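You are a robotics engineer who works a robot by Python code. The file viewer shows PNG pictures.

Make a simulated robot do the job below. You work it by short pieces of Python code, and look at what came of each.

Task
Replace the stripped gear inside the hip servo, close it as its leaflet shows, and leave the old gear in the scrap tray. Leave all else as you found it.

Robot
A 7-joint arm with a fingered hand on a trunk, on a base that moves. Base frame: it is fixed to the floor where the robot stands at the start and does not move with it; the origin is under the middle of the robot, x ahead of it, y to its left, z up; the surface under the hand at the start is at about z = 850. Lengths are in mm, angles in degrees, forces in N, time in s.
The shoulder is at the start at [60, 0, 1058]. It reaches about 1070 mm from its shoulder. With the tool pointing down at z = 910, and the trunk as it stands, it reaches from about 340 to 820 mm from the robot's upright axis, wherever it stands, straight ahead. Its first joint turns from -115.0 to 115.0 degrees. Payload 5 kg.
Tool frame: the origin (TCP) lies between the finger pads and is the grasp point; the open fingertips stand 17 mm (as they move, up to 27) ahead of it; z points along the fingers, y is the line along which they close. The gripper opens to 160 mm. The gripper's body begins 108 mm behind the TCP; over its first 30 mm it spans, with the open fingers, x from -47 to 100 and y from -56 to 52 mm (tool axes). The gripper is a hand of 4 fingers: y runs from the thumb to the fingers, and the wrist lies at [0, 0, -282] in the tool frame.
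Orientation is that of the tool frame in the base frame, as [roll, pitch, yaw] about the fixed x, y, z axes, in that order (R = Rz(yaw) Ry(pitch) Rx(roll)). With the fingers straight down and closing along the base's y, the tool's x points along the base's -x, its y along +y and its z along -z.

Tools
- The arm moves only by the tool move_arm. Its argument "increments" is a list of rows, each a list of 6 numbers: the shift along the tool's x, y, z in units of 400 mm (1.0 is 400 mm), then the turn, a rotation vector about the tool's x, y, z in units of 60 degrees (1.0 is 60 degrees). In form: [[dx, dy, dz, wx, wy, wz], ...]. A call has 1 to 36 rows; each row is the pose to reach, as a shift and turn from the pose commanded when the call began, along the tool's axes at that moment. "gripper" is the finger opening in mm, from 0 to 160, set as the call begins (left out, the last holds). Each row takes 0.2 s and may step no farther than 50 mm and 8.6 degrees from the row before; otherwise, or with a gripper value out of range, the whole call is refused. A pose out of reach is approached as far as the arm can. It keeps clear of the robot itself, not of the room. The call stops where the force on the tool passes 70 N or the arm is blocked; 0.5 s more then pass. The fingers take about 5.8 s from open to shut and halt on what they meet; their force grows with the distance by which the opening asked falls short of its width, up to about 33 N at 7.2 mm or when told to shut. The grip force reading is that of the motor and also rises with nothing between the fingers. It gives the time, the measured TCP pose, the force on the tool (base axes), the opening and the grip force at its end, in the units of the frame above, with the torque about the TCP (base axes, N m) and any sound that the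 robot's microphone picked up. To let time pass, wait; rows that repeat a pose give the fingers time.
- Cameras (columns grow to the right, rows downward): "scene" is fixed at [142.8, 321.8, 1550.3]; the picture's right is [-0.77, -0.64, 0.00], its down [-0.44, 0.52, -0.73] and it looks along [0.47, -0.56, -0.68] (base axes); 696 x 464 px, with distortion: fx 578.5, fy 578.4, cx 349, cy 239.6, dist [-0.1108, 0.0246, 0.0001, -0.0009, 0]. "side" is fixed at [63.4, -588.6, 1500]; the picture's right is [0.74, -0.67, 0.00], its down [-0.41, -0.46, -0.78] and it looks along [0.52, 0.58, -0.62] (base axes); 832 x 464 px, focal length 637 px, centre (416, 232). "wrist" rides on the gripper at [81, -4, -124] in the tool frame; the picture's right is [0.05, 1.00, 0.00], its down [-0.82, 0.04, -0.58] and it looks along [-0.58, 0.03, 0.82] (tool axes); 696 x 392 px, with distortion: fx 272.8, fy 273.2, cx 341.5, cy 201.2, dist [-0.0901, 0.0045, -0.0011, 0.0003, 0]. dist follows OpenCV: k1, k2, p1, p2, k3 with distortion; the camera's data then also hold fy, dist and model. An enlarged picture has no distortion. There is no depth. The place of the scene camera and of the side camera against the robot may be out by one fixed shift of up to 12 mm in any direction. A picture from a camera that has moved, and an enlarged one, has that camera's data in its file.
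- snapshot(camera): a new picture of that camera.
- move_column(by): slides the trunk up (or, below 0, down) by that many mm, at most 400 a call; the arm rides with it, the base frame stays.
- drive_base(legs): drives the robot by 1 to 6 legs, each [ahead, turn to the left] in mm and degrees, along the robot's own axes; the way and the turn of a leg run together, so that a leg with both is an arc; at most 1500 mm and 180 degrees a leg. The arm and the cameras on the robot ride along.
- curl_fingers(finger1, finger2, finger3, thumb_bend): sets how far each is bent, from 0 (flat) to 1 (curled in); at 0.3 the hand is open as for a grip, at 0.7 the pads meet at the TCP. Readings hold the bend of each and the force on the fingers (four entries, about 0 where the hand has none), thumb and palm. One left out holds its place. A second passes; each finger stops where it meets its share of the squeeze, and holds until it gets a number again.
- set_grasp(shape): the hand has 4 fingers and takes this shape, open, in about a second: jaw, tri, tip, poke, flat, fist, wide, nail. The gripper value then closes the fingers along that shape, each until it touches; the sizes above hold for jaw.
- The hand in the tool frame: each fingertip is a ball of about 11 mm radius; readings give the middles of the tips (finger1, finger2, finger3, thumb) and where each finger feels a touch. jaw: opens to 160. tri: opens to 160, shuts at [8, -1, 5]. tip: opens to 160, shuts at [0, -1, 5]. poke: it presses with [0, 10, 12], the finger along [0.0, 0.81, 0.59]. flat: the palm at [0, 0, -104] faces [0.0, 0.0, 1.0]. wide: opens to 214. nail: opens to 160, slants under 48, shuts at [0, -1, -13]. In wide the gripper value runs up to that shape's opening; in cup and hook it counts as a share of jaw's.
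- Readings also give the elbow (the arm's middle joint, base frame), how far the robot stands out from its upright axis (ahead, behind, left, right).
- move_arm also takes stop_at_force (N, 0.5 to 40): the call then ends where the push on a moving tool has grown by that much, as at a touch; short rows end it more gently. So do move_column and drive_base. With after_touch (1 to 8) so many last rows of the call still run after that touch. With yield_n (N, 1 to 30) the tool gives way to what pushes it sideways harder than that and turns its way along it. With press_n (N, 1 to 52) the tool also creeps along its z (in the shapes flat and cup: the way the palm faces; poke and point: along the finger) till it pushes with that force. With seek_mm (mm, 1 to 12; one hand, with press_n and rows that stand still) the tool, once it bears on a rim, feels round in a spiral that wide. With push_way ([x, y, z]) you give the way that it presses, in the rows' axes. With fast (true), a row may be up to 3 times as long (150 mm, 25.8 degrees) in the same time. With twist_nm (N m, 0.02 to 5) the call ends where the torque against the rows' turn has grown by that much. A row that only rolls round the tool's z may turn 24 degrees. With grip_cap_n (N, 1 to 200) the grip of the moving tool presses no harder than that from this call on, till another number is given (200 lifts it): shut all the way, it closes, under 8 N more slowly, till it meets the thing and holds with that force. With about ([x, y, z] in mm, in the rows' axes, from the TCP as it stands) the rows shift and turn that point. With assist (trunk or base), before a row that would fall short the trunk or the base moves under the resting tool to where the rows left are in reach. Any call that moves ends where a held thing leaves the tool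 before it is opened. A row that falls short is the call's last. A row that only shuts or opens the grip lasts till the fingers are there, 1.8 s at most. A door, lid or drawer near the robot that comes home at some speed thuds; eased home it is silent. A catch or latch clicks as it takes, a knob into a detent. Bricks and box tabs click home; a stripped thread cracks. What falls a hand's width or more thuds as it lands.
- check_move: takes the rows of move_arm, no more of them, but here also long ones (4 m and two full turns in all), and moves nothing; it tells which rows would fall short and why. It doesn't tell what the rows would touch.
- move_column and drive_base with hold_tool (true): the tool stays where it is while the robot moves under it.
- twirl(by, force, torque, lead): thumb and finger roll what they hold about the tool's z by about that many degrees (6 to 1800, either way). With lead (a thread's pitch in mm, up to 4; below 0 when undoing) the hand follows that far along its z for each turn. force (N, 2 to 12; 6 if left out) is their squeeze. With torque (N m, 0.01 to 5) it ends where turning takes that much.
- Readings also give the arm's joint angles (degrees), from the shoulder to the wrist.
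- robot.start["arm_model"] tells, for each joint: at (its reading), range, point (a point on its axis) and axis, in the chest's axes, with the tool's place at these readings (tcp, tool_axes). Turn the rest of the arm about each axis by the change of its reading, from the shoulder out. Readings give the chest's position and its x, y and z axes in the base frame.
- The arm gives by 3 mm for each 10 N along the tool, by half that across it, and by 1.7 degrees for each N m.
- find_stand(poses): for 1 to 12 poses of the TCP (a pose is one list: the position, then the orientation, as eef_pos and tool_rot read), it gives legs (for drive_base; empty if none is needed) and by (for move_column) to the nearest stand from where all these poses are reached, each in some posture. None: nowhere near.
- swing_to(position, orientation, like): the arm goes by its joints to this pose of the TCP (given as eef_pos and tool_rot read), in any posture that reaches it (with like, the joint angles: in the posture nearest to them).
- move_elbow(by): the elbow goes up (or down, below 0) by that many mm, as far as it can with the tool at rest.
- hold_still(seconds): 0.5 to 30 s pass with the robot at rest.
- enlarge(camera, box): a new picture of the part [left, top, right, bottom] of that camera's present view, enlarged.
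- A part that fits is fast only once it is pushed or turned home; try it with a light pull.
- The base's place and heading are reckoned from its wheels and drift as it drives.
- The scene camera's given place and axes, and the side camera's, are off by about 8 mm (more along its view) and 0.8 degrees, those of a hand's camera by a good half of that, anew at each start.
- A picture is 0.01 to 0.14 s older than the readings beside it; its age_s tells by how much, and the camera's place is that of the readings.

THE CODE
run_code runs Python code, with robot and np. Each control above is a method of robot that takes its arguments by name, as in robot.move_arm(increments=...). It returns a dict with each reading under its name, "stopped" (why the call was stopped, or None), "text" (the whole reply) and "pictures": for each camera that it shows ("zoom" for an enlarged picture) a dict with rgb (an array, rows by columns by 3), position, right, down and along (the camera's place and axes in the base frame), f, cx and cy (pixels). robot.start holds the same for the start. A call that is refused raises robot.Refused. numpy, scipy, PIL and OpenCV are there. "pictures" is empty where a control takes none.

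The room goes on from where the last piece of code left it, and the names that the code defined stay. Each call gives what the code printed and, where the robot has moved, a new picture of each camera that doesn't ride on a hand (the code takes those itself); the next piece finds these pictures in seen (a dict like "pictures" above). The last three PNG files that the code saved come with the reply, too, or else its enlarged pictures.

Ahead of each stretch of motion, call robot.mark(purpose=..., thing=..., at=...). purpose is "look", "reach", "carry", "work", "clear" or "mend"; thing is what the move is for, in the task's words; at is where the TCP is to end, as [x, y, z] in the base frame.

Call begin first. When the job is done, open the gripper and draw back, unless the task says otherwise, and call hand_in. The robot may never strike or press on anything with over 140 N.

Request:
begin()

```text
The code runs in /workdir/runs/start0.
clock: 0.0
eef_pos: [567.6, 100.1, 1065.9]
tool_rot: [179.9, 0.1, 180.0]
wrist_force: [-0.5, 0.1, 0.8]
ft_torque: [0.01, 0.02, 0.05]
grip_width: 160.1
finger_force: 0.1
shape: jaw
bend: [0.3, 0.3, 0.3, 0.3]
finger forces: [0.1, 0.1, 0.0, 0.1, 0.0, 0.0]
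fingertips: [[29.7, 90.7, 7.3], [-0.7, 90.3, 6.8], [-30.2, 89.9, 7.0], [-0.2, -91.7, 3.9]]
joint angles: [-1.4, 14.1, 11.7, 93.2, -28.3, 86.9, -101.7]
elbow: [191.1, 8.5, 1423.5]
trunk travel left (down, up): [-667.0, 323.0]
robot x, y, heading: [0.6, -0.5, 0.2]
stands out: [622.0, 302.0, 345.0, 345.0]
chest position: [0.7, 1.6, 1058.1]
chest axes: [[1.0, 0.0, -0.0001], [0.0, 1.0, -0.0001], [0.0001, 0.0001, 1.0]]
at 0 s; pictures: scene, side
```

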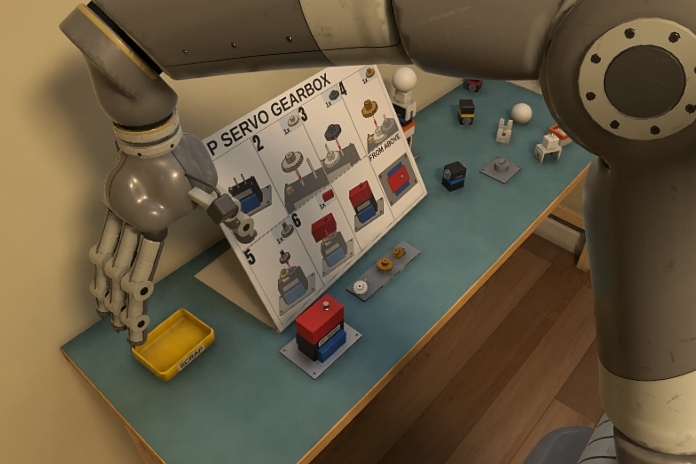

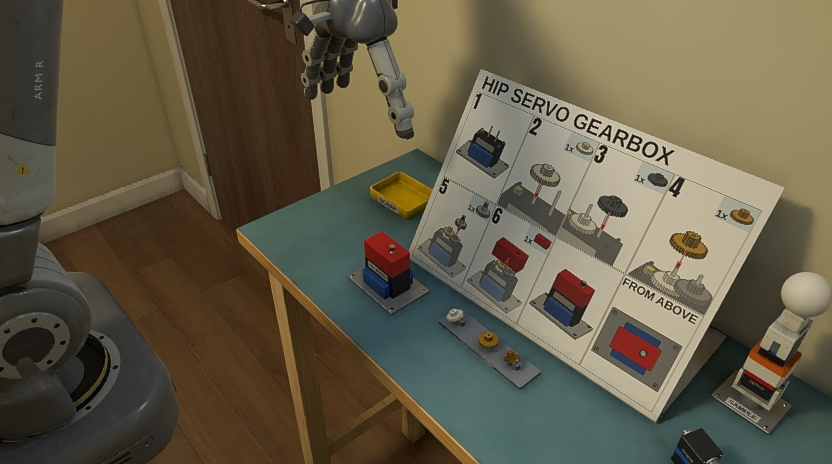

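```python
from PIL import Image
import cv2
print(robot.start.keys())
print(robot.start['arm_model'])
def sv(p,name):
    Image.fromarray(p['rgb']).save(name)
r=robot.enlarge(camera='side',box=[400,60,800,430]); sv(r['pictures']['zoom'],'a.png'); print(r['text'], r['pictures']['zoom']['rgb'].shape)
r=robot.enlarge(camera='side',box=[330,210,560,400]); sv(r['pictures']['zoom'],'b.png')
r=robot.snapshot(camera='wrist'); sv(r['pictures']['wrist'],'c.png');print({k:v for k,v in r['pictures']['wrist'].items() if k!='rgb'})
```

```text
dict_keys(['stopped', 'text', 'clock', 'eef_pos', 'tool_rot', 'wrist_force', 'ft_torque', 'grip_width', 'finger_force', 'shape', 'bend', 'finger forces', 'fingertips', 'joint angles', 'elbow', 'trunk travel left (down, up)', 'robot x, y, heading', 'stands out', 'chest position', 'chest axes', 'pictures', 'arm_model'])
{'at': [-1.41, 14.07, 11.7, 93.15, -28.28, 86.86, -101.71], 'range': [[-112.0, 112.0], [-18.0, 155.0], [-147.0, 147.0], [2.0, 147.0], [-164.0, 164.0], [-164.0, 164.0], [-172.0, 172.0]], 'point': [[59.9, -0.1, -99.9], [59.9, -0.1, 0.1], [88.1, 0.6, 112.7], [191.3, 11.1, 365.9], [319.9, 40.2, 367.1], [568.5, 100.4, 289.3], [568.5, 100.5, 219.3]], 'axis': [[0.0001, 0.0001, -1.0], [-0.0246, 0.9997, 0.0001], [0.243, 0.0059, 0.97], [-0.2206, 0.9741, 0.0493], [0.9298, 0.2253, -0.291], [0.1759, 0.848, -0.5], [0.0002, 0.0002, -1.0]], 'slides': [False, False, False, False, False, False, False], 'tcp': [568.5, 100.5, 7.6], 'tool_axes': [[-1.0, 0.0, -0.0002], [0.0, 1.0, 0.0002], [0.0002, 0.0002, -1.0]]}
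1.25 times; it has an f, cx and cy of its own (464, 832, 3)
{'position': array([ 485.9,   97.1, 1191.2]), 'right': array([-5.150e-02,  9.987e-01,  1.000e-04]), 'down': array([0.8158, 0.042 , 0.5768]), 'along': array([ 0.576 ,  0.0297, -0.8169]), 'f': 272.8, 'cx': 341.5, 'cy': 201.2, 'fy': 273.2, 'dist': array([-0.0901,  0.0045, -0.0011,  0.0003,  0.    ]), 'model': 'radial', 'age_s': 0.101}
at 0 s; pictures: a.png, b.png, c.png
```

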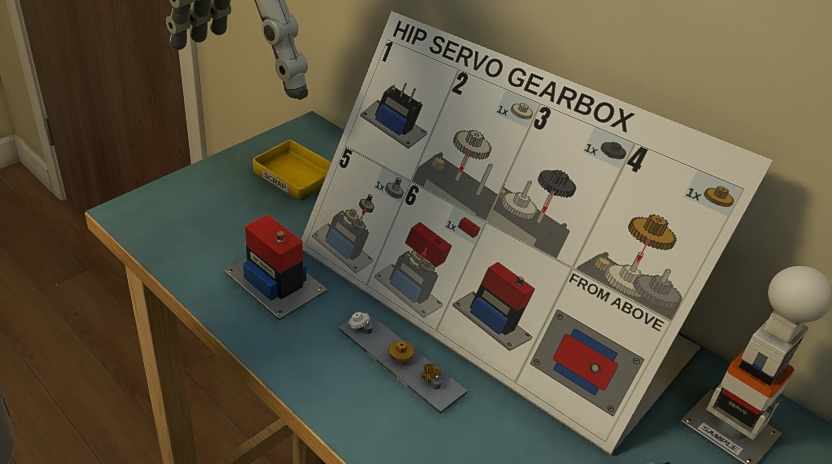

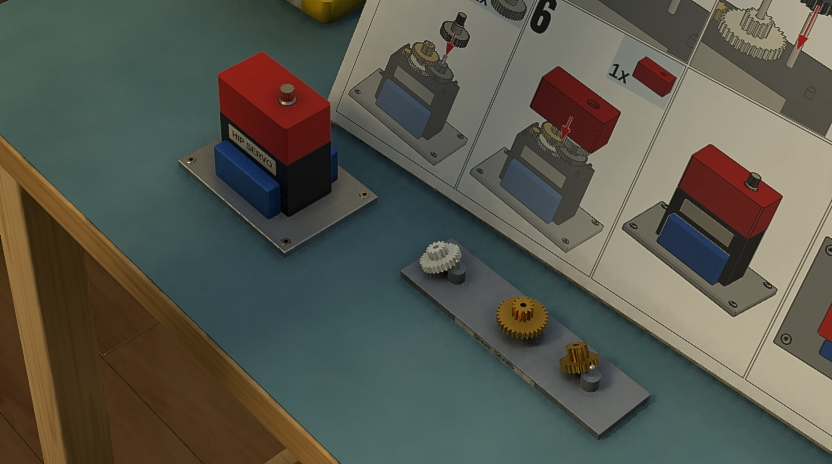

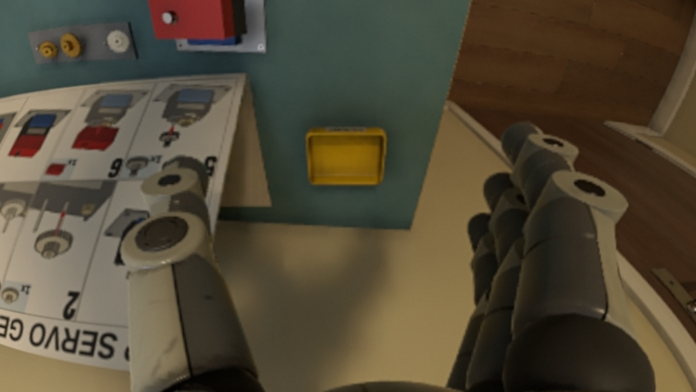

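```python
def zoom(cam,box,name):
    r=robot.enlarge(camera=cam,box=box); p=r['pictures']['zoom']; sv(p,name); print(r['text']); return p
zoom('side',[450,90,630,230],'a.png')
zoom('side',[560,140,760,310],'b.png')
zoom('side',[410,180,590,330],'c.png')
```

```text
3.31 times; it has an f, cx and cy of its own
2.73 times; it has an f, cx and cy of its own
3.09 times; it has an f, cx and cy of its own
at 0 s; pictures: a.png, b.png, c.png
```

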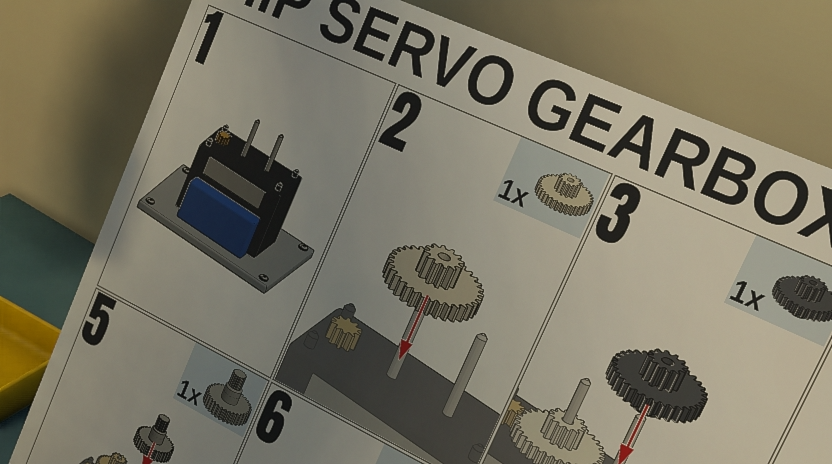

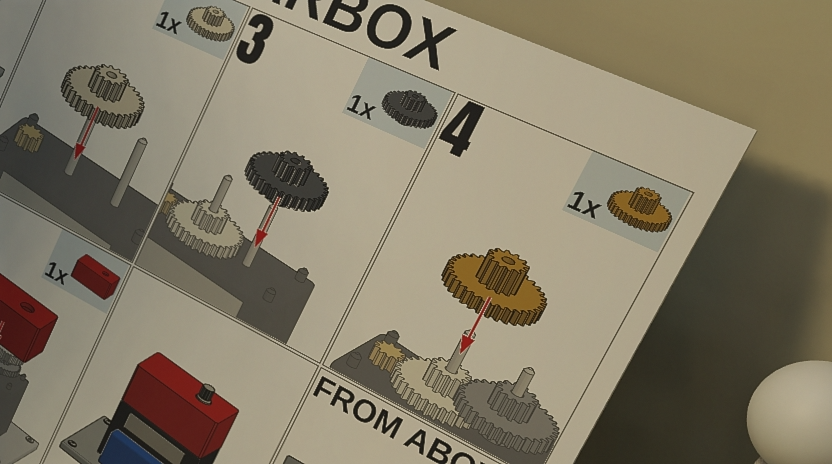

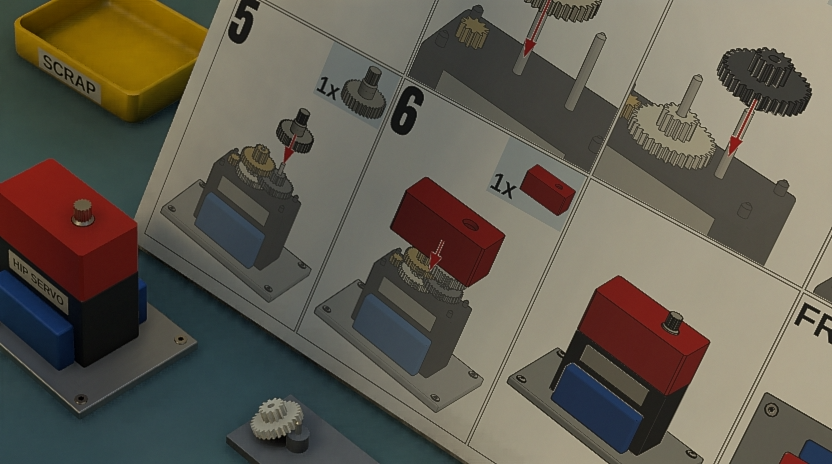

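```python
Z1=zoom('side',[420,302,558,380],'a.png')
Z2=zoom('scene',[330,232,446,310],'b.png')
Z3=zoom('scene',[260,285,400,385],'c.png')
```

```text
5.95 times; it has an f, cx and cy of its own
5.86 times; it has an f, cx and cy of its own
4.53 times; it has an f, cx and cy of its own
at 0 s; pictures: a.png, b.png, c.png
```

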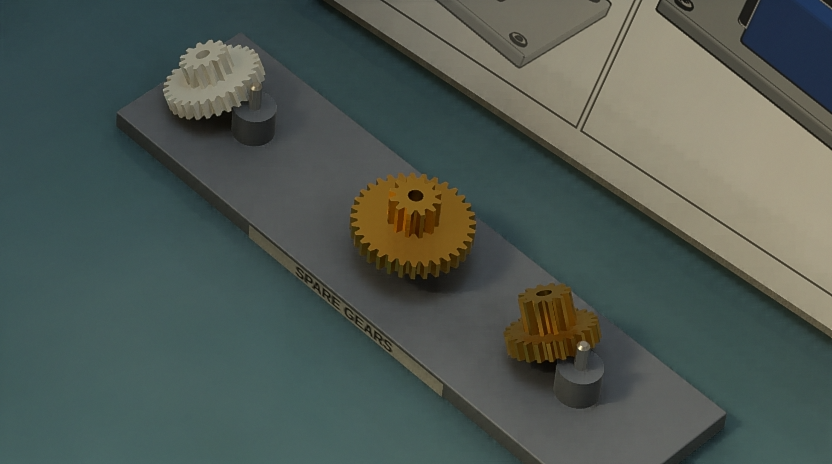

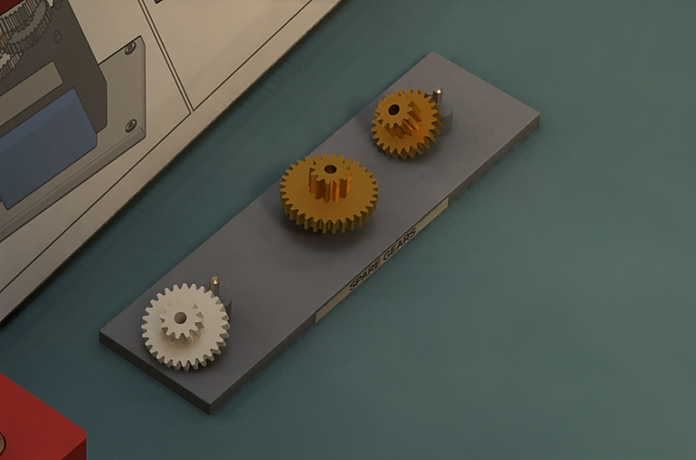

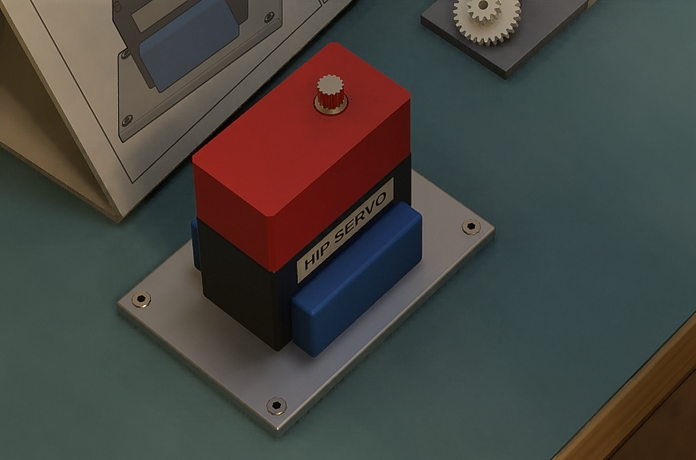

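```python
from scipy.spatial.transform import Rotation as Rot
np.set_printoptions(precision=2,suppress=True,linewidth=150)
def ray(p,u,v):
    f=p['f']; fy=p.get('fy',f) or f
    x=(u-p['cx'])/f; y=(v-p['cy'])/fy
    if p.get('dist') is not None:
        K=np.array([[f,0,p['cx']],[0,fy,p['cy']],[0,0,1]])
        x,y=cv2.undistortPoints(np.array([[[u,v]]],float),K,np.array(p['dist'],float))[0,0]
    d=x*np.array(p['right'])+y*np.array(p['down'])+np.array(p['along'])
    return np.array(p['position'],float),d/np.linalg.norm(d)
def proj(p,X):
    X=np.atleast_2d(np.array(X,float))-np.array(p['position'])
    c=np.stack([X@np.array(p['right']),X@np.array(p['down']),X@np.array(p['along'])],1)
    f=p['f']; fy=p.get('fy',f) or f
    K=np.array([[f,0,p['cx']],[0,fy,p['cy']],[0,0,1]])
    d=np.array(p['dist'],float) if p.get('dist') is not None else np.zeros(5)
    return cv2.projectPoints(c,np.zeros(3),np.zeros(3),K,d)[0][:,0]
def tri(*rs):
    A=np.zeros((3,3));b=np.zeros(3)
    for o,d in rs:
        M=np.eye(3)-np.outer(d,d);A+=M;b+=M@o
    X=np.linalg.solve(A,b)
    return X,[round(float(np.linalg.norm(np.cross(X-o,d))),2) for o,d in rs]
def onz(p,u,v,z):
    o,d=ray(p,u,v); return o+d*(z-o[2])/d[2]
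for Z in (Z1,Z2,Z3): print({k:v for k,v in Z.items() if k!='rgb'})
for c in ('scene','side'): print({k:v for k,v in robot.start['pictures'][c].items() if k!='rgb'})
print('brass',tri(ray(Z1,415,195),ray(Z2,330,169)))
print('small',tri(ray(Z1,544,292),ray(Z2,394,109)))
print('white',tri(ray(Z1,203,54),ray(Z2,180,318)))
print('peg1',tri(ray(Z1,256,88),ray(Z2,215,280)))
print('peg3',tri(ray(Z1,583,345),ray(Z2,438,91)))
print('corner',tri(ray(Z1,117,113),ray(Z2,210,404)))
print('corner',tri(ray(Z1,725,413),ray(Z2,433,52)))
Z4=zoom('side',[320,226,464,316],'a.png')
Z5=zoom('side',[340,155,480,233],'b.png')
Z6=zoom('scene',[100,270,240,390],'c.png')
```

```text
{'position': array([  63.4, -588.6, 1500. ]), 'right': array([ 0.74, -0.67,  0.  ]), 'down': array([-0.41, -0.46, -0.78]), 'along': array([ 0.52,  0.58, -0.62]), 'f': 3791.8, 'cx': -18.3, 'cy': -416.4, 'age_s': 0.1}
{'position': array([ 142.8,  321.8, 1550.3]), 'right': array([-0.77, -0.64,  0.  ]), 'down': array([-0.44,  0.52, -0.73]), 'along': array([ 0.47, -0.56, -0.68]), 'f': 3392.3, 'cx': 117.8, 'cy': 44.9, 'age_s': 0.077}
{'position': array([ 142.8,  321.8, 1550.3]), 'right': array([-0.77, -0.64,  0.  ]), 'down': array([-0.44,  0.52, -0.73]), 'along': array([ 0.47, -0.56, -0.68]), 'f': 2622.5, 'cx': 434.8, 'cy': -205.9, 'age_s': 0.077}
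{'position': array([ 142.8,  321.8, 1550.3]), 'right': array([-0.77, -0.64,  0.  ]), 'down': array([-0.44,  0.52, -0.73]), 'along': array([ 0.47, -0.56, -0.68]), 'f': 578.5, 'cx': 349.0, 'cy': 239.6, 'fy': 578.4, 'dist': array([-0.11,  0.02,  0.  , -0.  ,  0.  ]), 'model': 'radial', 'age_s': 0.077}
{'position': array([  63.4, -588.6, 1500. ]), 'right': array([ 0.74, -0.67,  0.  ]), 'down': array([-0.41, -0.46, -0.78]), 'along': array([ 0.52,  0.58, -0.62]), 'f': 637.4, 'cx': 416.0, 'cy': 232.0, 'age_s': 0.1}
brass (array([ 520.78, -228.71,  880.31]), [6.03, 6.03])
small (array([ 524.27, -263.72,  875.51]), [5.96, 5.96])
white (array([ 520.78, -162.74,  874.38]), [6.06, 6.06])
peg1 (array([ 521.75, -179.04,  875.14]), [6.16, 6.16])
peg3 (array([ 519.7 , -278.69,  874.67]), [5.76, 5.76])
corner (array([ 502.66, -153.7 ,  860.59]), [6.25, 6.25])
corner (array([ 538.71, -304.15,  860.19]), [5.96, 5.96])
5.16 times; it has an f, cx and cy of its own
5.94 times; it has an f, cx and cy of its own
3.71 times; it has an f, cx and cy of its own
at 0 s; pictures: a.png, b.png, c.png
```

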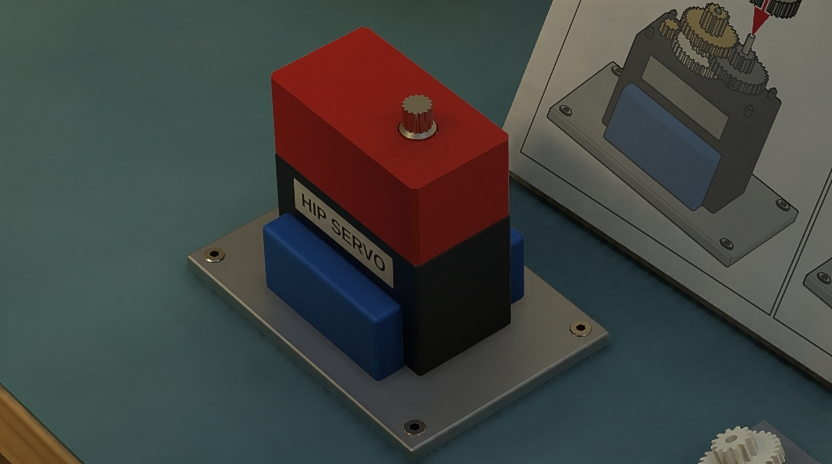

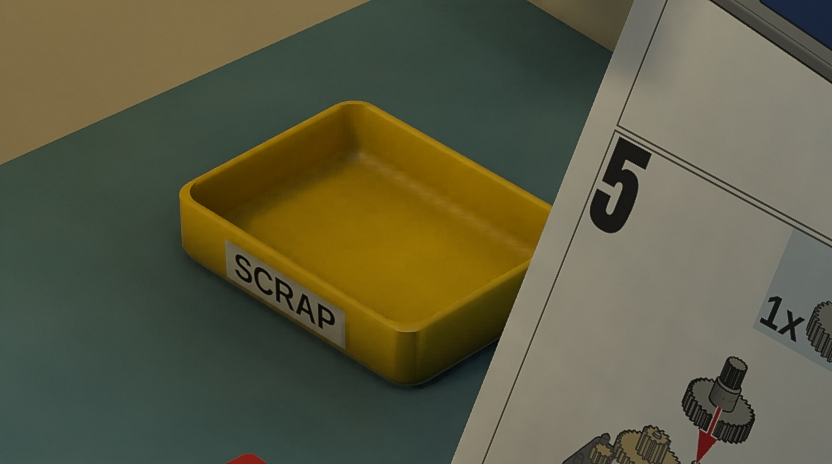

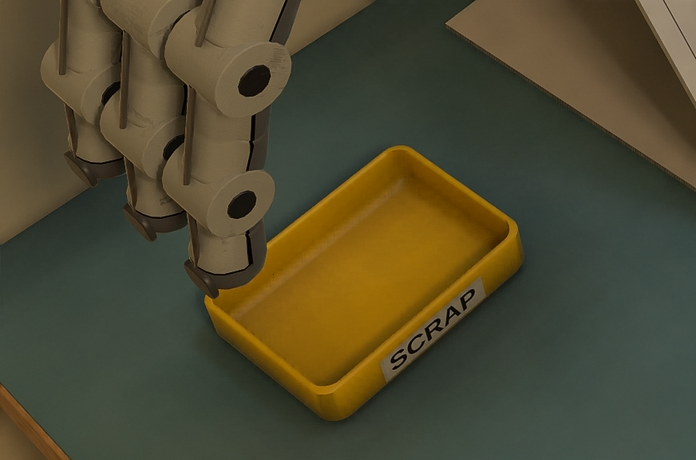

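```python
np.set_printoptions(precision=4,suppress=True,linewidth=150)
print(Z1['right'],Z1['down'],Z1['along'])
np.set_printoptions(precision=2,suppress=True,linewidth=150)
Z7=zoom('side',[280,10,440,150],'a.png')
Z8=zoom('scene',[70,170,280,355],'b.png')
Z9=zoom('wrist',[10,0,280,90],'c.png')
print({k:v for k,v in Z9.items() if k!='rgb'})
pts={'cA':((365,27),(193,156)),'cB':((272,75),(271,216)),'cC':((416,189),(411,96)),'cD':((509,137),(333,42)),'sh':((417,103),(331,84)),
's1':((214,255),(277,405)),'s2':((414,427),(471,227))}
for k,(a,b) in pts.items(): print(k,tri(ray(Z4,*a),ray(Z3,*b)))
```

```text
[ 0.7435 -0.6687  0.    ] [-0.415  -0.4614 -0.7842] [ 0.5244  0.583  -0.6206]
3.31 times; it has an f, cx and cy of its own
2.41 times; it has an f, cx and cy of its own
1.74 times; it has an f, cx and cy of its own
{'position': array([ 485.9,   97.1, 1191.2]), 'right': array([-0.05,  1.  ,  0.  ]), 'down': array([0.82, 0.04, 0.58]), 'along': array([ 0.58,  0.03, -0.82]), 'f': 475.1, 'cx': 805.2, 'cy': 535.5, 'age_s': 0.101}
cA (array([516.29, -17.93, 931.68]), [6.14, 6.14])
cB (array([483.76, -16.88, 930.96]), [5.84, 5.84])
cC (array([482.7 , -79.23, 930.13]), [5.6, 5.6])
cD (array([515.18, -79.89, 930.64]), [5.92, 5.92])
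sh (array([498.95, -60.91, 939.67]), [5.79, 5.79])
s1 (array([470.72,  -1.98, 862.44]), [6.65, 6.65])
s2 (array([468.79, -93.38, 861.86]), [6.36, 6.36])
at 0 s; pictures: a.png, b.png, c.png
```

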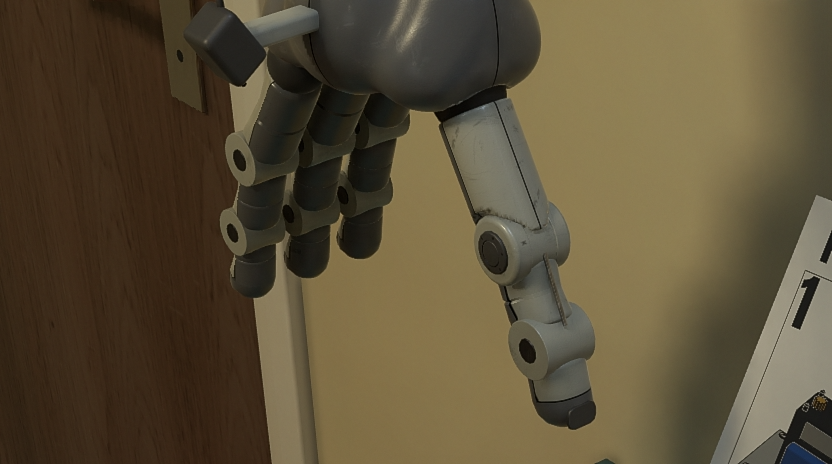

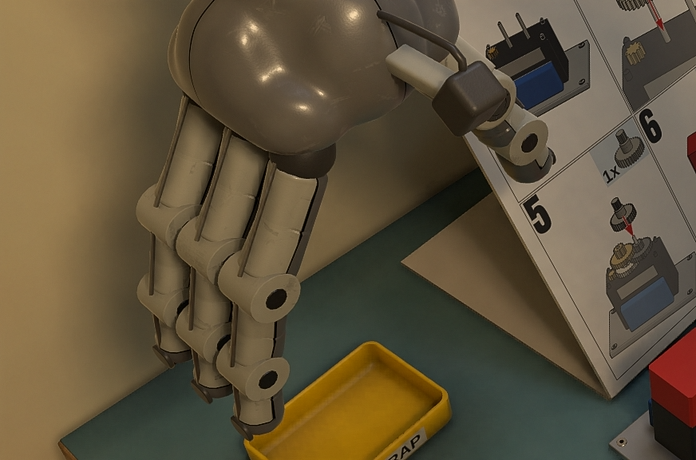

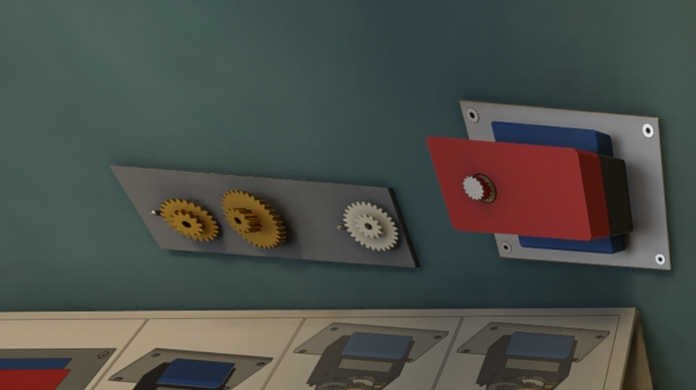

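```python
S0=robot.start
W1=zoom('wrist',[440,100,660,240],'a.png')
W2=zoom('wrist',[80,135,280,275],'b.png')
W3=zoom('wrist',[150,0,280,66],'c.png')
```

```text
2.32 times; it has an f, cx and cy of its own
2.50 times; it has an f, cx and cy of its own
4.52 times; it has an f, cx and cy of its own
at 0 s; pictures: a.png, b.png, c.png
```

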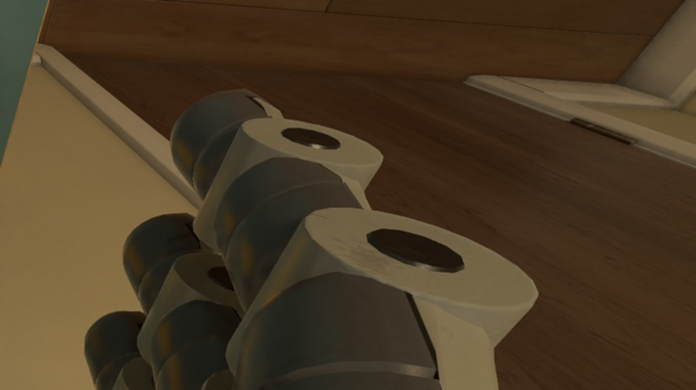

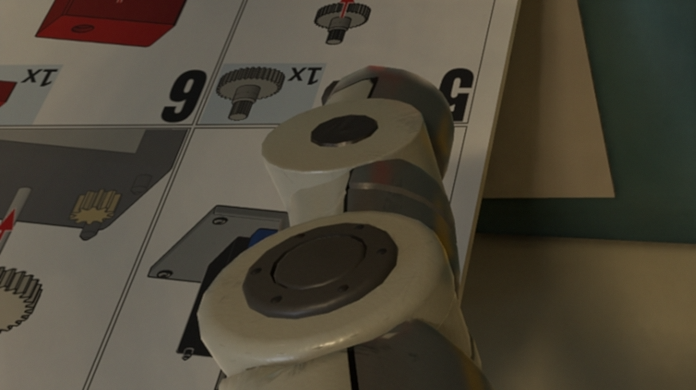

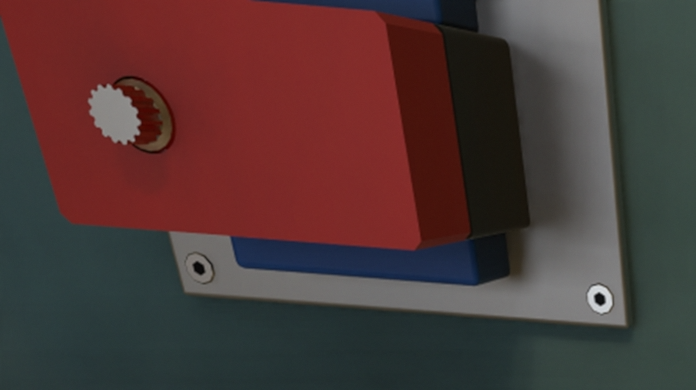

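```python
Z10=zoom('side',[280,40,380,118],'a.png')
Z11=zoom('side',[350,68,450,146],'b.png')
Z12=zoom('scene',[180,40,440,340],'c.png')
```

```text
5.95 times; it has an f, cx and cy of its own
5.95 times; it has an f, cx and cy of its own
1.50 times; it has an f, cx and cy of its own
at 0 s; pictures: a.png, b.png, c.png
```

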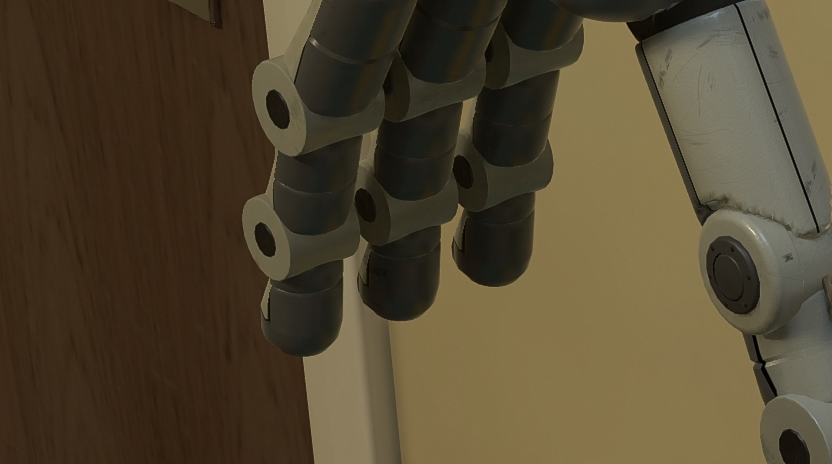

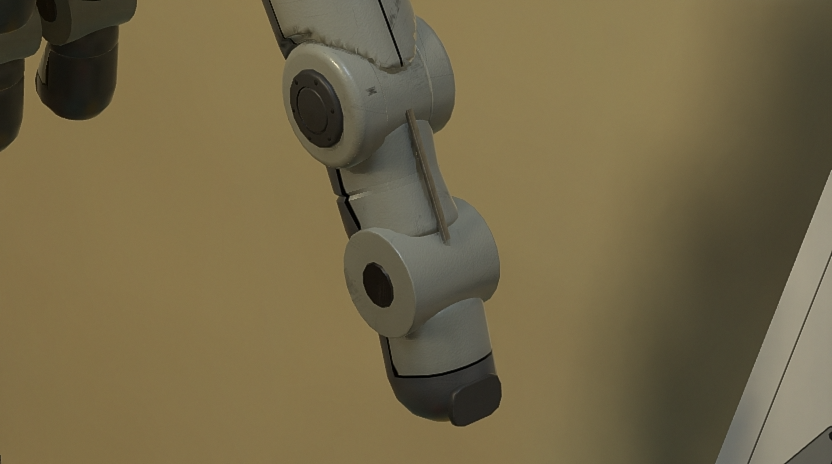

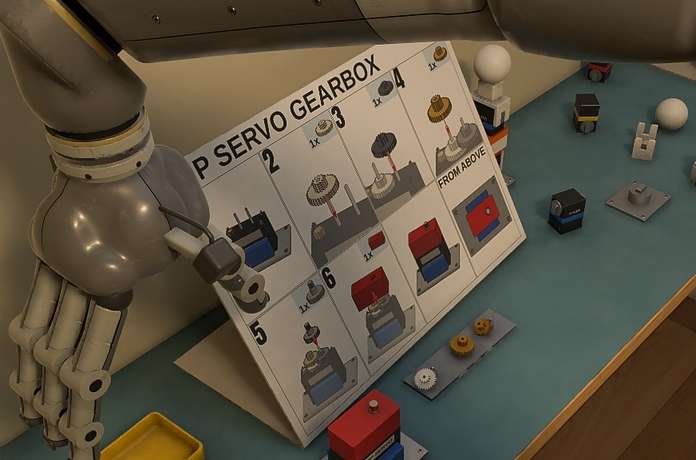

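```python
from scipy.optimize import least_squares
def TR(r): return np.array(r['eef_pos'],float),Rot.from_euler('xyz',r['tool_rot'],degrees=True).as_matrix()
def camname(p):
    P=np.array(p['position'])
    if np.linalg.norm(P-[142.8,321.8,1550.3])<2: return 'scene'
    if np.linalg.norm(P-[63.4,-588.6,1500])<2: return 'side'
    return 'wrist'
CAL={c:np.zeros(6) for c in ('scene','side','wrist')}
def C(p,cal=None):
    c=(cal or CAL)[camname(p)]
    M=np.stack([p['right'],p['down'],p['along']],1).astype(float)
    q={k:v for k,v in p.items()}
    q['position']=np.array(p['position'])+M@c[:3]
    M2=M@Rot.from_rotvec(np.radians(c[3:])).as_matrix()
    q['right'],q['down'],q['along']=M2.T
    return q
OBS=[];KNOWN={}
def ob(n,*l,s=1.0):
    for p,u,v in l: OBS.append((n,{k:w for k,w in p.items() if k!='rgb'},u,v,s))
ob('brass',(Z1,415,195),(Z2,330,169),(Z9,238,218))
ob('small',(Z1,544,292),(Z2,394,109),(Z9,187,225))
ob('white',(Z1,203,54),(Z2,180,318),(Z9,368,226))
ob('sh',(Z4,417,103),(Z3,331,84),(W3,114,114))
ob('s1',(Z4,214,255),(Z3,277,405),(Z9,648,130.5))
ob('s2',(Z4,414,427),(Z3,471,227),(Z9,472,115))
ob('s3',(Z4,581,328),(W3,199,268))
ob('s4',(Z3,141,299),(W3,600,298))
ob('f1d',(Z10,264,239),(Z6,241,205),(W1,310,138))
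ob('f1m',(Z10,277,109),(Z6,255,80),(W1,415,249),s=1.5)
ob('td',(Z11,377,285),(Z8,530,143),(W2,344,129),s=1.5)
ob('tm',(Z11,312,110),(W2,318,260),s=2)
ob('lbl',(Z3,119,221),(Z9,636,307),s=3)
ob('lback',(Z6,446,25),(W2,614,197),s=3)
ob('lbr',(Z12,526,239),(S0['pictures']['side'],657,421),s=1.5)
p0,R0=TR(S0)
for n,t in zip(['t1','t2','t3','tt'],S0['fingertips']): KNOWN[n]=(p0+R0@np.array(t),0.7)
ob('t1',(Z10,302,316),(W1,226,145),s=5)
ob('t2',(Z10,399,281),(W1,166,256),s=4)
ob('t3',(Z10,494,247),(W1,120,347),s=4)
ob('tt',(Z11,441,370),(W2,388,122),s=5)
def BA(extra=None,verbose=True):
    global PTS
    names=sorted({o[0] for o in OBS})
    X0=[]
    for n in names:
        rs=[ray(C(o[1]),o[2],o[3]) for o in OBS if o[0]==n]
        X0.append(KNOWN[n][0] if n in KNOWN else tri(*rs)[0])
    x0=np.r_[CAL['scene'],CAL['side'],CAL['wrist'],np.ravel(X0)]
    def un(x): return {'scene':x[:6],'side':x[6:12],'wrist':x[12:18]},dict(zip(names,x[18:].reshape(-1,3)))
    def res(x):
        cal,P=un(x);r=[]
        for n,p,u,v,s in OBS: r+=list((proj(C(p,cal),P[n])[0]-[u,v])/s)
        for n,(X,s) in KNOWN.items():
            if n in P: r+=list((P[n]-X)/s)
        for c,(a,b) in {'scene':(9,.6),'side':(9,.6),'wrist':(3,.35)}.items(): r+=list(cal[c][:3]/a)+list(cal[c][3:]/b)
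        r+=[(P['s1'][2]-P[k][2])/.2 for k in('s2','s3','s4')]
        if extra: r+=list(extra(P))
        return np.array(r)
    s=least_squares(res,x0,loss='soft_l1')
    cal,PTS=un(s.x);CAL.update(cal)
    if verbose:
        print(CAL,'cost',s.cost)
        for n in names: print(n,PTS[n],[np.round(proj(C(o[1]),PTS[n])[0]-[o[2],o[3]],1).tolist() for o in OBS if o[0]==n])
BA()
for k,(a,b) in pts.items(): print(k,tri(ray(C(Z4),*a),ray(C(Z3),*b)))
```

```text
{'scene': array([ 3.4 , 10.22, -7.64, -0.39, -0.03, -0.8 ]), 'side': array([-5.15, -2.02,  7.87, -0.1 , -0.15, -0.25]), 'wrist': array([-5.08,  0.79,  1.59, -0.11, -0.02, -0.01])} cost 8.784404613115678
brass [ 513.35 -220.21  875.68] [[-0.1, -0.1], [0.6, 0.2], [0.0, 1.9]]
f1d [ 526.67  186.44 1085.08] [[-0.0, 0.4], [0.2, -0.1], [0.2, 0.3]]
f1m [ 525.58  171.92 1124.26] [[-0.2, -0.5], [-0.1, 0.1], [-0.2, -0.1]]
lback [745.59  -4.96 848.63] [[-0.7, -0.3], [-0.5, -1.0]]
lbl [550.44 -12.96 855.1 ] [[0.8, -0.4], [1.7, 0.4]]
lbr [ 576.07 -433.37  854.15] [[-0.6, -1.2], [-0.8, 0.9]]
s1 [462.22   6.06 856.72] [[0.1, -0.4], [0.1, 0.3], [-0.4, -0.1]]
s2 [460.67 -85.48 856.76] [[0.1, 0.2], [0.2, -0.1], [0.7, -0.1]]
s3 [520.82 -86.72 856.71] [[-0.0, -0.1], [-0.1, 0.0]]
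s4 [522.11   5.42 856.72] [[-0.2, 0.1], [-0.1, -0.0]]
sh [491.34 -52.69 933.92] [[-0.1, 0.2], [-0.6, 0.1], [-0.2, -0.0]]
small [ 517.25 -255.05  870.85] [[0.3, -0.1], [-0.4, 0.2], [-0.2, -1.0]]
t1 [ 538.05  191.06 1058.94] [[0.0, -0.1], [-3.0, -3.6]]
t2 [ 568.18  190.44 1059.22] [[0.9, 0.0], [0.3, 0.5]]
t3 [ 597.94  189.91 1059.2 ] [[-0.4, 1.5], [1.2, 0.1]]
td [ 554.74   15.14 1084.8 ] [[0.1, -0.1], [-0.2, -0.2], [0.0, -0.2]]
tm [ 551.55   32.57 1122.5 ] [[0.3, -0.4], [0.0, -0.3]]
tt [ 567.63    8.31 1061.61] [[-0.2, -2.2], [0.2, 1.6]]
white [ 513.1  -154.39  869.37] [[-0.2, 0.1], [0.2, -0.5], [0.7, 0.1]]
cA (array([508.44,  -9.68, 925.55]), [0.14, 0.14])
cB (array([475.79,  -8.89, 925.12]), [0.16, 0.16])
cC (array([474.98, -71.27, 924.76]), [0.27, 0.27])
cD (array([507.55, -71.68, 924.96]), [0.05, 0.05])
sh (array([491.26, -52.84, 934.02]), [0.05, 0.05])
s1 (array([462.26,   5.98, 856.62]), [0.11, 0.11])
s2 (array([460.72, -85.46, 856.73]), [0.03, 0.03])
at 0 s; pictures: none, as the robot has not moved
```

```python
def Rz_(yaw): return Rot.from_euler('xyz',[180,0,yaw],degrees=True).as_matrix()
def row(p0,R0,p,R): return list(R0.T@(np.array(p)-p0)/400)+list(np.degrees(Rot.from_matrix(R0.T@R).as_rotvec())/60)
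for yaw in (270,255,240,90):
    for P in ([492,-40,912],[513,-220,868]):
        r=robot.check_move(increments=[row(p0,R0,[492,-40,1000],Rz_(yaw)),row(p0,R0,P,Rz_(yaw))]); print(yaw,P,r['text'])
print('cover bottom',tri(ray(C(Z4),276,154),ray(C(Z3),274,271)))
print('blue top',tri(ray(C(Z4),264,226),ray(C(Z3),311,316)))
print('leaflet 4',tri(ray(C(S0['pictures']['side']),741,213),ray(C(Z12),440,51)))
print('tray',[onz(C(Z6),u,v,870) for u,v in [(400,146),(517,222),(327,393)]], tri(ray(C(Z5),182,192),ray(C(Z6),327,393)))
s=C(S0['pictures']['scene'])
print('table',[onz(s,u,v,851) for u,v in [(61,347),(165,463),(300,463),(590,163)]])
AM=S0['arm_model']
def FK(q):
    R=np.eye(3);t=np.zeros(3)
    for a,pt,q0,qi in zip(AM['axis'],AM['point'],AM['at'],q):
        Ri=Rot.from_rotvec(np.array(a)*np.radians(qi-q0)).as_matrix();pt=np.array(pt)
        t=t+R@(pt-Ri@pt);R=R@Ri
    return R@np.array(AM['tcp'])+t+np.array(S0['chest position']),R@np.array(AM['tool_axes']).T
def IK(P,R,q0,j3):
    def f(q):
        p,Rr=FK(q);return np.r_[(p-P)/10,np.degrees(Rot.from_matrix(Rr.T@R).as_rotvec()),q[2]-j3]
    s=least_squares(f,q0);return s.x,s.cost
for j3 in(-40,-20,0,20,40):
    for P in ([492,-40,912],[513,-220,868]):
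        print(j3,IK(np.array(P),Rz_(270),[0,14,11,93,-28,87,-190],j3))
```

```text
270 [492, -40, 912] every row is in reach
fingertips at the last pose, as now bent (base frame): [[403.0, -70.0, 905.0], [403.0, -40.0, 905.0], [403.0, -10.0, 905.0], [585.0, -40.0, 908.0]]
270 [513, -220, 868] would fall short: row 2 (row 2: joint 7 at its end (1 is at the shoulder); short by 131.0 mm and 3.0 degrees; another posture of the arm reaches the last pose; with assist the robot looks for a place from which the rows are in reach)
fingertips at the last pose, as now bent (base frame): [[424.0, -250.0, 861.0], [424.0, -220.0, 861.0], [424.0, -190.0, 861.0], [606.0, -220.0, 864.0]]
255 [492, -40, 912] every row is in reach
fingertips at the last pose, as now bent (base frame): [[398.0, -45.0, 905.0], [406.0, -17.0, 905.0], [414.0, 12.0, 905.0], [582.0, -64.0, 908.0]]
255 [513, -220, 868] every row is in reach
fingertips at the last pose, as now bent (base frame): [[419.0, -225.0, 861.0], [427.0, -196.0, 861.0], [435.0, -168.0, 861.0], [603.0, -244.0, 864.0]]
240 [492, -40, 912] every row is in reach
fingertips at the last pose, as now bent (base frame): [[400.0, -21.0, 905.0], [415.0, 5.0, 905.0], [430.0, 31.0, 905.0], [572.0, -86.0, 908.0]]
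240 [513, -220, 868] every row is in reach
fingertips at the last pose, as now bent (base frame): [[421.0, -201.0, 861.0], [436.0, -175.0, 861.0], [451.0, -149.0, 861.0], [593.0, -266.0, 864.0]]
90 [492, -40, 912] every row is in reach
fingertips at the last pose, as now bent (base frame): [[583.0, -10.0, 905.0], [583.0, -40.0, 905.0], [583.0, -70.0, 905.0], [401.0, -40.0, 908.0]]
90 [513, -220, 868] every row is in reach
fingertips at the last pose, as now bent (base frame): [[604.0, -190.0, 861.0], [604.0, -220.0, 861.0], [604.0, -250.0, 861.0], [422.0, -220.0, 864.0]]
cover bottom (array([475.7 ,  -9.2 , 897.26]), [0.34, 0.34])
blue top (array([465.97, -14.06, 878.75]), [0.22, 0.22])
leaflet 4 (array([ 699.4 , -400.14, 1081.74]), [0.15, 0.15])
tray [array([686.97,  60.07, 870.  ]), array([620.78,  54.13, 870.  ]), array([612.2 , 150.81, 870.  ])] (array([611.64, 151.16, 872.  ]), [0.71, 0.71])
table [array([780.9 , 221.83, 851.  ]), array([515.62, 227.66, 851.  ]), array([387.6, 113.8, 851. ]), array([ 376.18, -755.41,  851.  ])]
-40 (array([ -30.64,   14.62,  -40.  ,  120.81,   -2.61,   56.72, -211.88]), np.float64(3.1954930068561185e-26))
-40 (array([  -6.54,   29.61,  -40.  ,  110.06,    9.49,   57.44, -241.71]), np.float64(2.05262215443989e-27))
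-20 (array([ -12.8 ,   12.21,  -20.  ,  120.81,   -9.25,   55.84, -205.39]), np.float64(5.364272496268099e-28))
-20 (array([   9.41,   25.33,  -20.  ,  110.06,   -2.76,   54.3 , -230.06]), np.float64(1.2862177008952244e-27))
0 (array([   5.49,   11.54,   -0.  ,  120.81,  -14.78,   55.62, -200.26]), np.float64(3.504932265832309e-28))
0 (array([  26.08,   24.09,   -0.  ,  110.06,  -14.14,   53.46, -220.21]), np.float64(2.745320717990293e-20))
20 (array([  23.77,   12.21,   20.  ,  120.81,  -20.45,   55.84, -195.26]), np.float64(2.6419010915693808e-28))
20 (array([  42.75,   25.33,   20.  ,  110.06,  -26.02,   54.31, -210.87]), np.float64(1.560773556816618e-17))
40 (array([  41.61,   14.61,   40.  ,  120.81,  -27.61,   56.72, -189.3 ]), np.float64(1.609666440389118e-27))
40 (array([  58.7 ,   29.6 ,   40.  ,  110.06,  -40.14,   57.44, -201.1 ]), np.float64(3.304381385503025e-27))
at 0 s; pictures: scene, side
```

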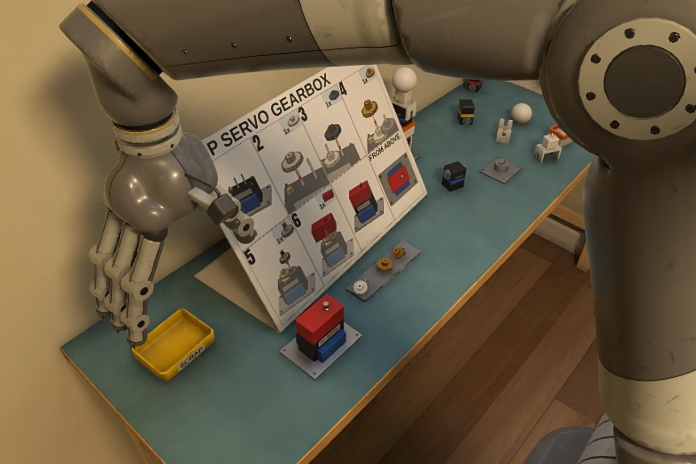

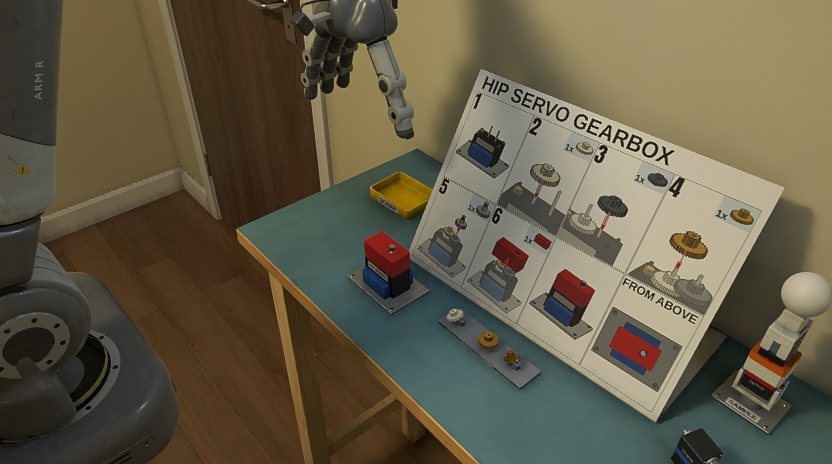

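```python
LAST=S0
def show(r):
    global LAST; LAST=r
    print('t',r['clock'],'stop',r['stopped'],'pos',r['eef_pos'],'rot',r['tool_rot'],'F',r['wrist_force'],'T',r['ft_torque'],'w',r['grip_width'],'gf',r['finger_force'],r['finger forces'],'\n  tips',r['fingertips'],'q',r['joint angles'])
    std=('clock','eef_pos','tool_rot','wrist_force','ft_torque','grip_width','finger_force','shape','bend','finger forces','fingertips','joint angles','elbow','trunk travel','robot x','stands out','chest')
    for l in r['text'].split('\n'):
        if l.strip() and not l.startswith(std): print('  >',l)
    return r
def path(wps,dyaw=0,yaw=None,step=30,n=None,blend=25,Rend=None,turn=(0,1)):
    p,R=TR(LAST)
    P=[p]+[np.array(w,float) for w in wps]
    Q=[P[0]]
    for i in range(1,len(P)-1):
        a,b,c=P[i-1:i+2];la,lc=np.linalg.norm(a-b),np.linalg.norm(c-b)
        A=b+(a-b)*min(blend/la,.5);B=b+(c-b)*min(blend/lc,.5)
        Q+=[(1-t)**2*A+2*t*(1-t)*b+t*t*B for t in np.linspace(0,1,12)]
    Q=np.array(Q+[P[-1]]);s=np.r_[0,np.cumsum(np.linalg.norm(np.diff(Q,axis=0),axis=1))]
    y0=LAST['tool_rot'][2]
    if Rend is None: Rend=Rz_(yaw) if yaw is not None else Rot.from_euler('z',dyaw,degrees=True).as_matrix()@R
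    rem=Rot.from_matrix((Rot.from_euler('z',dyaw,degrees=True).as_matrix()@R).T@Rend).as_rotvec()
    ang=abs(dyaw)+np.degrees(np.linalg.norm(rem))
    if n is None: n=int(max(1,np.ceil(s[-1]*1.3/step),np.ceil(ang/8.3/(turn[1]-turn[0]))))
    rows=[]
    for k in range(1,n+1):
        t=k/n;e=0.5*t+0.5*(3*t*t-2*t**3);tt=np.clip((t-turn[0])/(turn[1]-turn[0]),0,1)
        X=np.array([np.interp(e*s[-1],s,Q[:,j]) for j in range(3)])
        Rk=Rot.from_euler('z',dyaw*tt,degrees=True).as_matrix()@R@Rot.from_rotvec(rem*tt).as_matrix()
        rows.append([float(v) for v in row(p,R,X,Rk)])
    return rows
def go(rows,**k): return show(robot.move_arm(increments=rows,**k))
def zat(cam,X,name,k=6):
    p=robot.snapshot(camera=cam)['pictures'][cam]
    u,v=proj(C(p),X)[0];h,w=p['rgb'].shape[:2];a,b=w/k/2,h/k/2
    u=np.clip(u,a,w-a);v=np.clip(v,b,h-b)
    z=robot.enlarge(camera=cam,box=[int(round(t)) for t in(u-a,v-b,u+a,v+b)])['pictures']['zoom']
    if name: sv(z,name)
    return z
YAW=269.1
rows=path([[505,30,1035],[491.7,-40.4,965]],dyaw=-270.9,yaw=YAW,blend=50)
print(len(rows),robot.check_move(increments=rows)['text'])
robot.mark(purpose='reach',thing='cover of the hip servo',at=[491.7,-40.4,916])
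r=go(rows,gripper=62)
A1=zat('side',[492,-40,930],'a.png',4);A2=zat('scene',[492,-40,930],'b.png',4);A3=zat('wrist',[492,-40,910],'c.png',2)
```

```text
33 would fall short: row 22, 23, 24, 25, 26, 27, 28, 29, 30, 31 (row 22: joint 7 at its end (1 is at the shoulder); short by 2.0 mm and 81.0 degrees; another posture of the arm reaches the last pose; with assist the robot looks for a place from which the rows are in reach)
fingertips at the last pose, as now bent (base frame): [[402.0, -69.0, 958.0], [402.0, -39.0, 958.0], [403.0, -9.0, 958.0], [584.0, -42.0, 961.0]]
t 7.2 stop None pos [493.5, -39.6, 964.9] rot [-179.9, -0.2, -91.2] F [0.8, 0.3, -0.3] T [0.01, 0.01, 0.02] w 62.1 gf 0.1 [0.0, 0.0, 0.0, 0.0, 0.1, 0.0] 
  tips [[30.3, 41.4, 5.7], [-0.4, 41.4, 6.1], [-30.3, 40.9, 5.8], [-0.1, -43.6, 3.9]] q [-8.9, 7.4, -15.0, 117.3, -15.6, 65.0, 156.2]
  > joints allow a turn about the tool's z of: [20.0, -330.0]
at 7 s; pictures: scene, side, a.png, b.png, c.png
```

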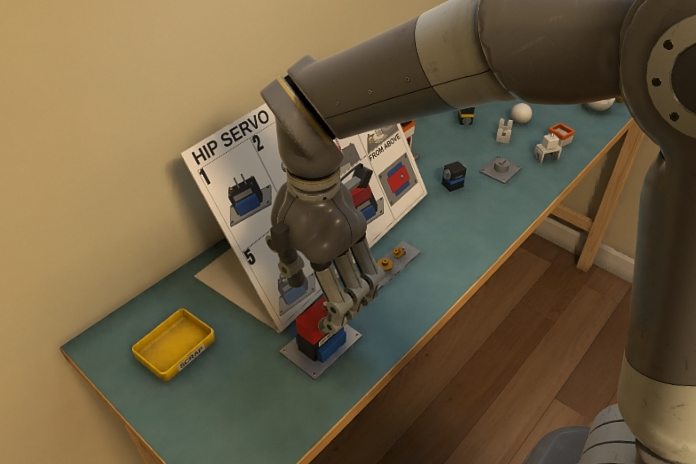

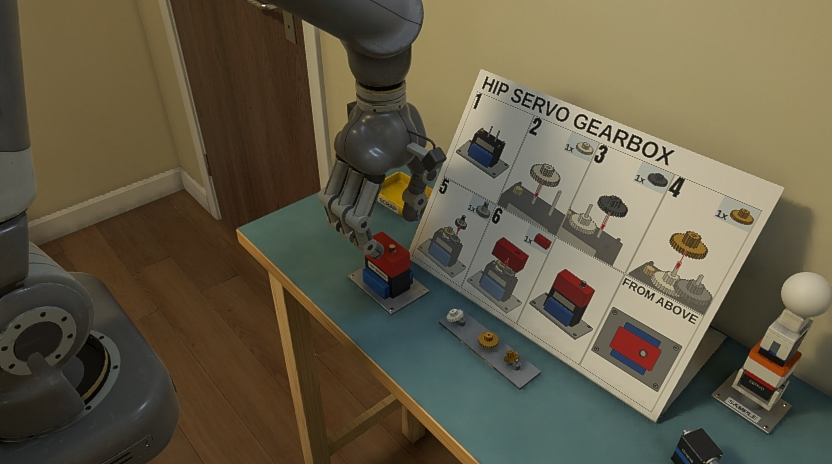

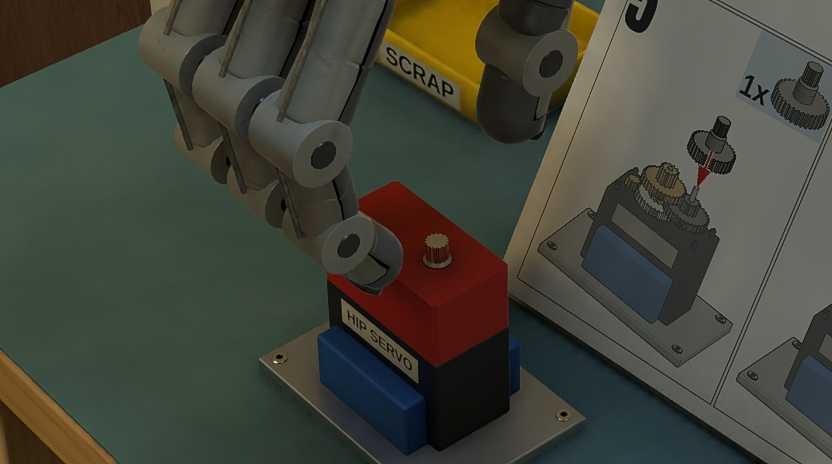

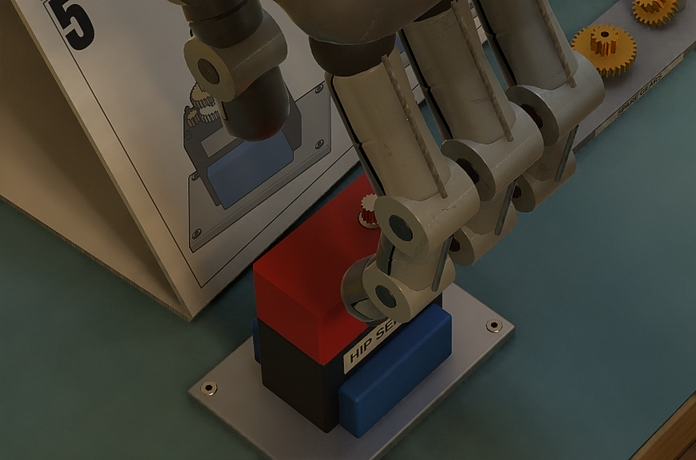

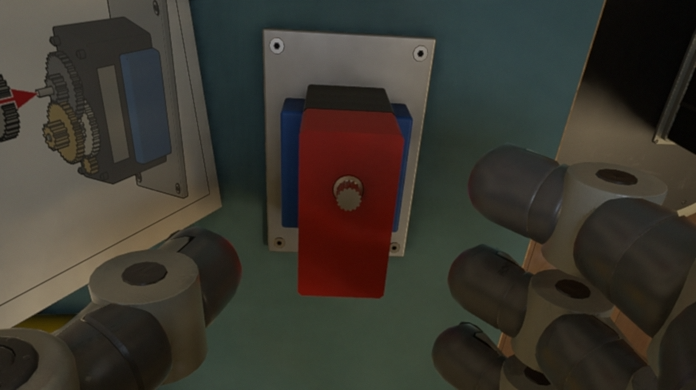

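```python
S1=LAST
A4=zat('wrist',[492,-40,880],'c.png',2.8)
for n in('s1','s2','s3','s4','sh'): print(n,proj(C(A4),PTS[n]))
p,R=TR(LAST)
for t in LAST['fingertips']:
    X=p+R@np.array(t);print(proj(C(A1),X),proj(C(A2),X),proj(C(A3),X))
def crop(p,box,name,k=3,marks=None,gain=1.0):
    im=np.clip(p['rgb'][box[1]:box[3],box[0]:box[2]].astype(float)*gain,0,255).astype(np.uint8)
    im=cv2.resize(im,None,fx=k,fy=k,interpolation=cv2.INTER_CUBIC)
    if marks is not None:
        for u,v in marks: cv2.circle(im,(int(round((u-box[0]+.5)*k-.5)),int(round((v-box[1]+.5)*k-.5))),1,(0,255,0),-1)
    Image.fromarray(im).save(name)
print(R.T@(A4['position']-p),R.T@A4['along'])
```

```text
s1 [[421.57 303.44]]
s2 [[460.61  24.24]]
s3 [[252.91  11.63]]
s4 [[256.16 296.84]]
sh [[356.77 233.6 ]]
[[373.91 256.14]] [[489.89 184.4 ]] [[504.76 182.4 ]]
[[317.75 212.26]] [[429.54 237.13]] [[479.08 277.92]]
[[266.42 169.15]] [[367.02 288.61]] [[458.2  352.96]]
[[512.51 108.52]] [[251.19 106.63]] [[197.26 267.84]]
[  81.4    -3.12 -125.91] [-0.58  0.03  0.82]
at 7 s; pictures: c.png
```

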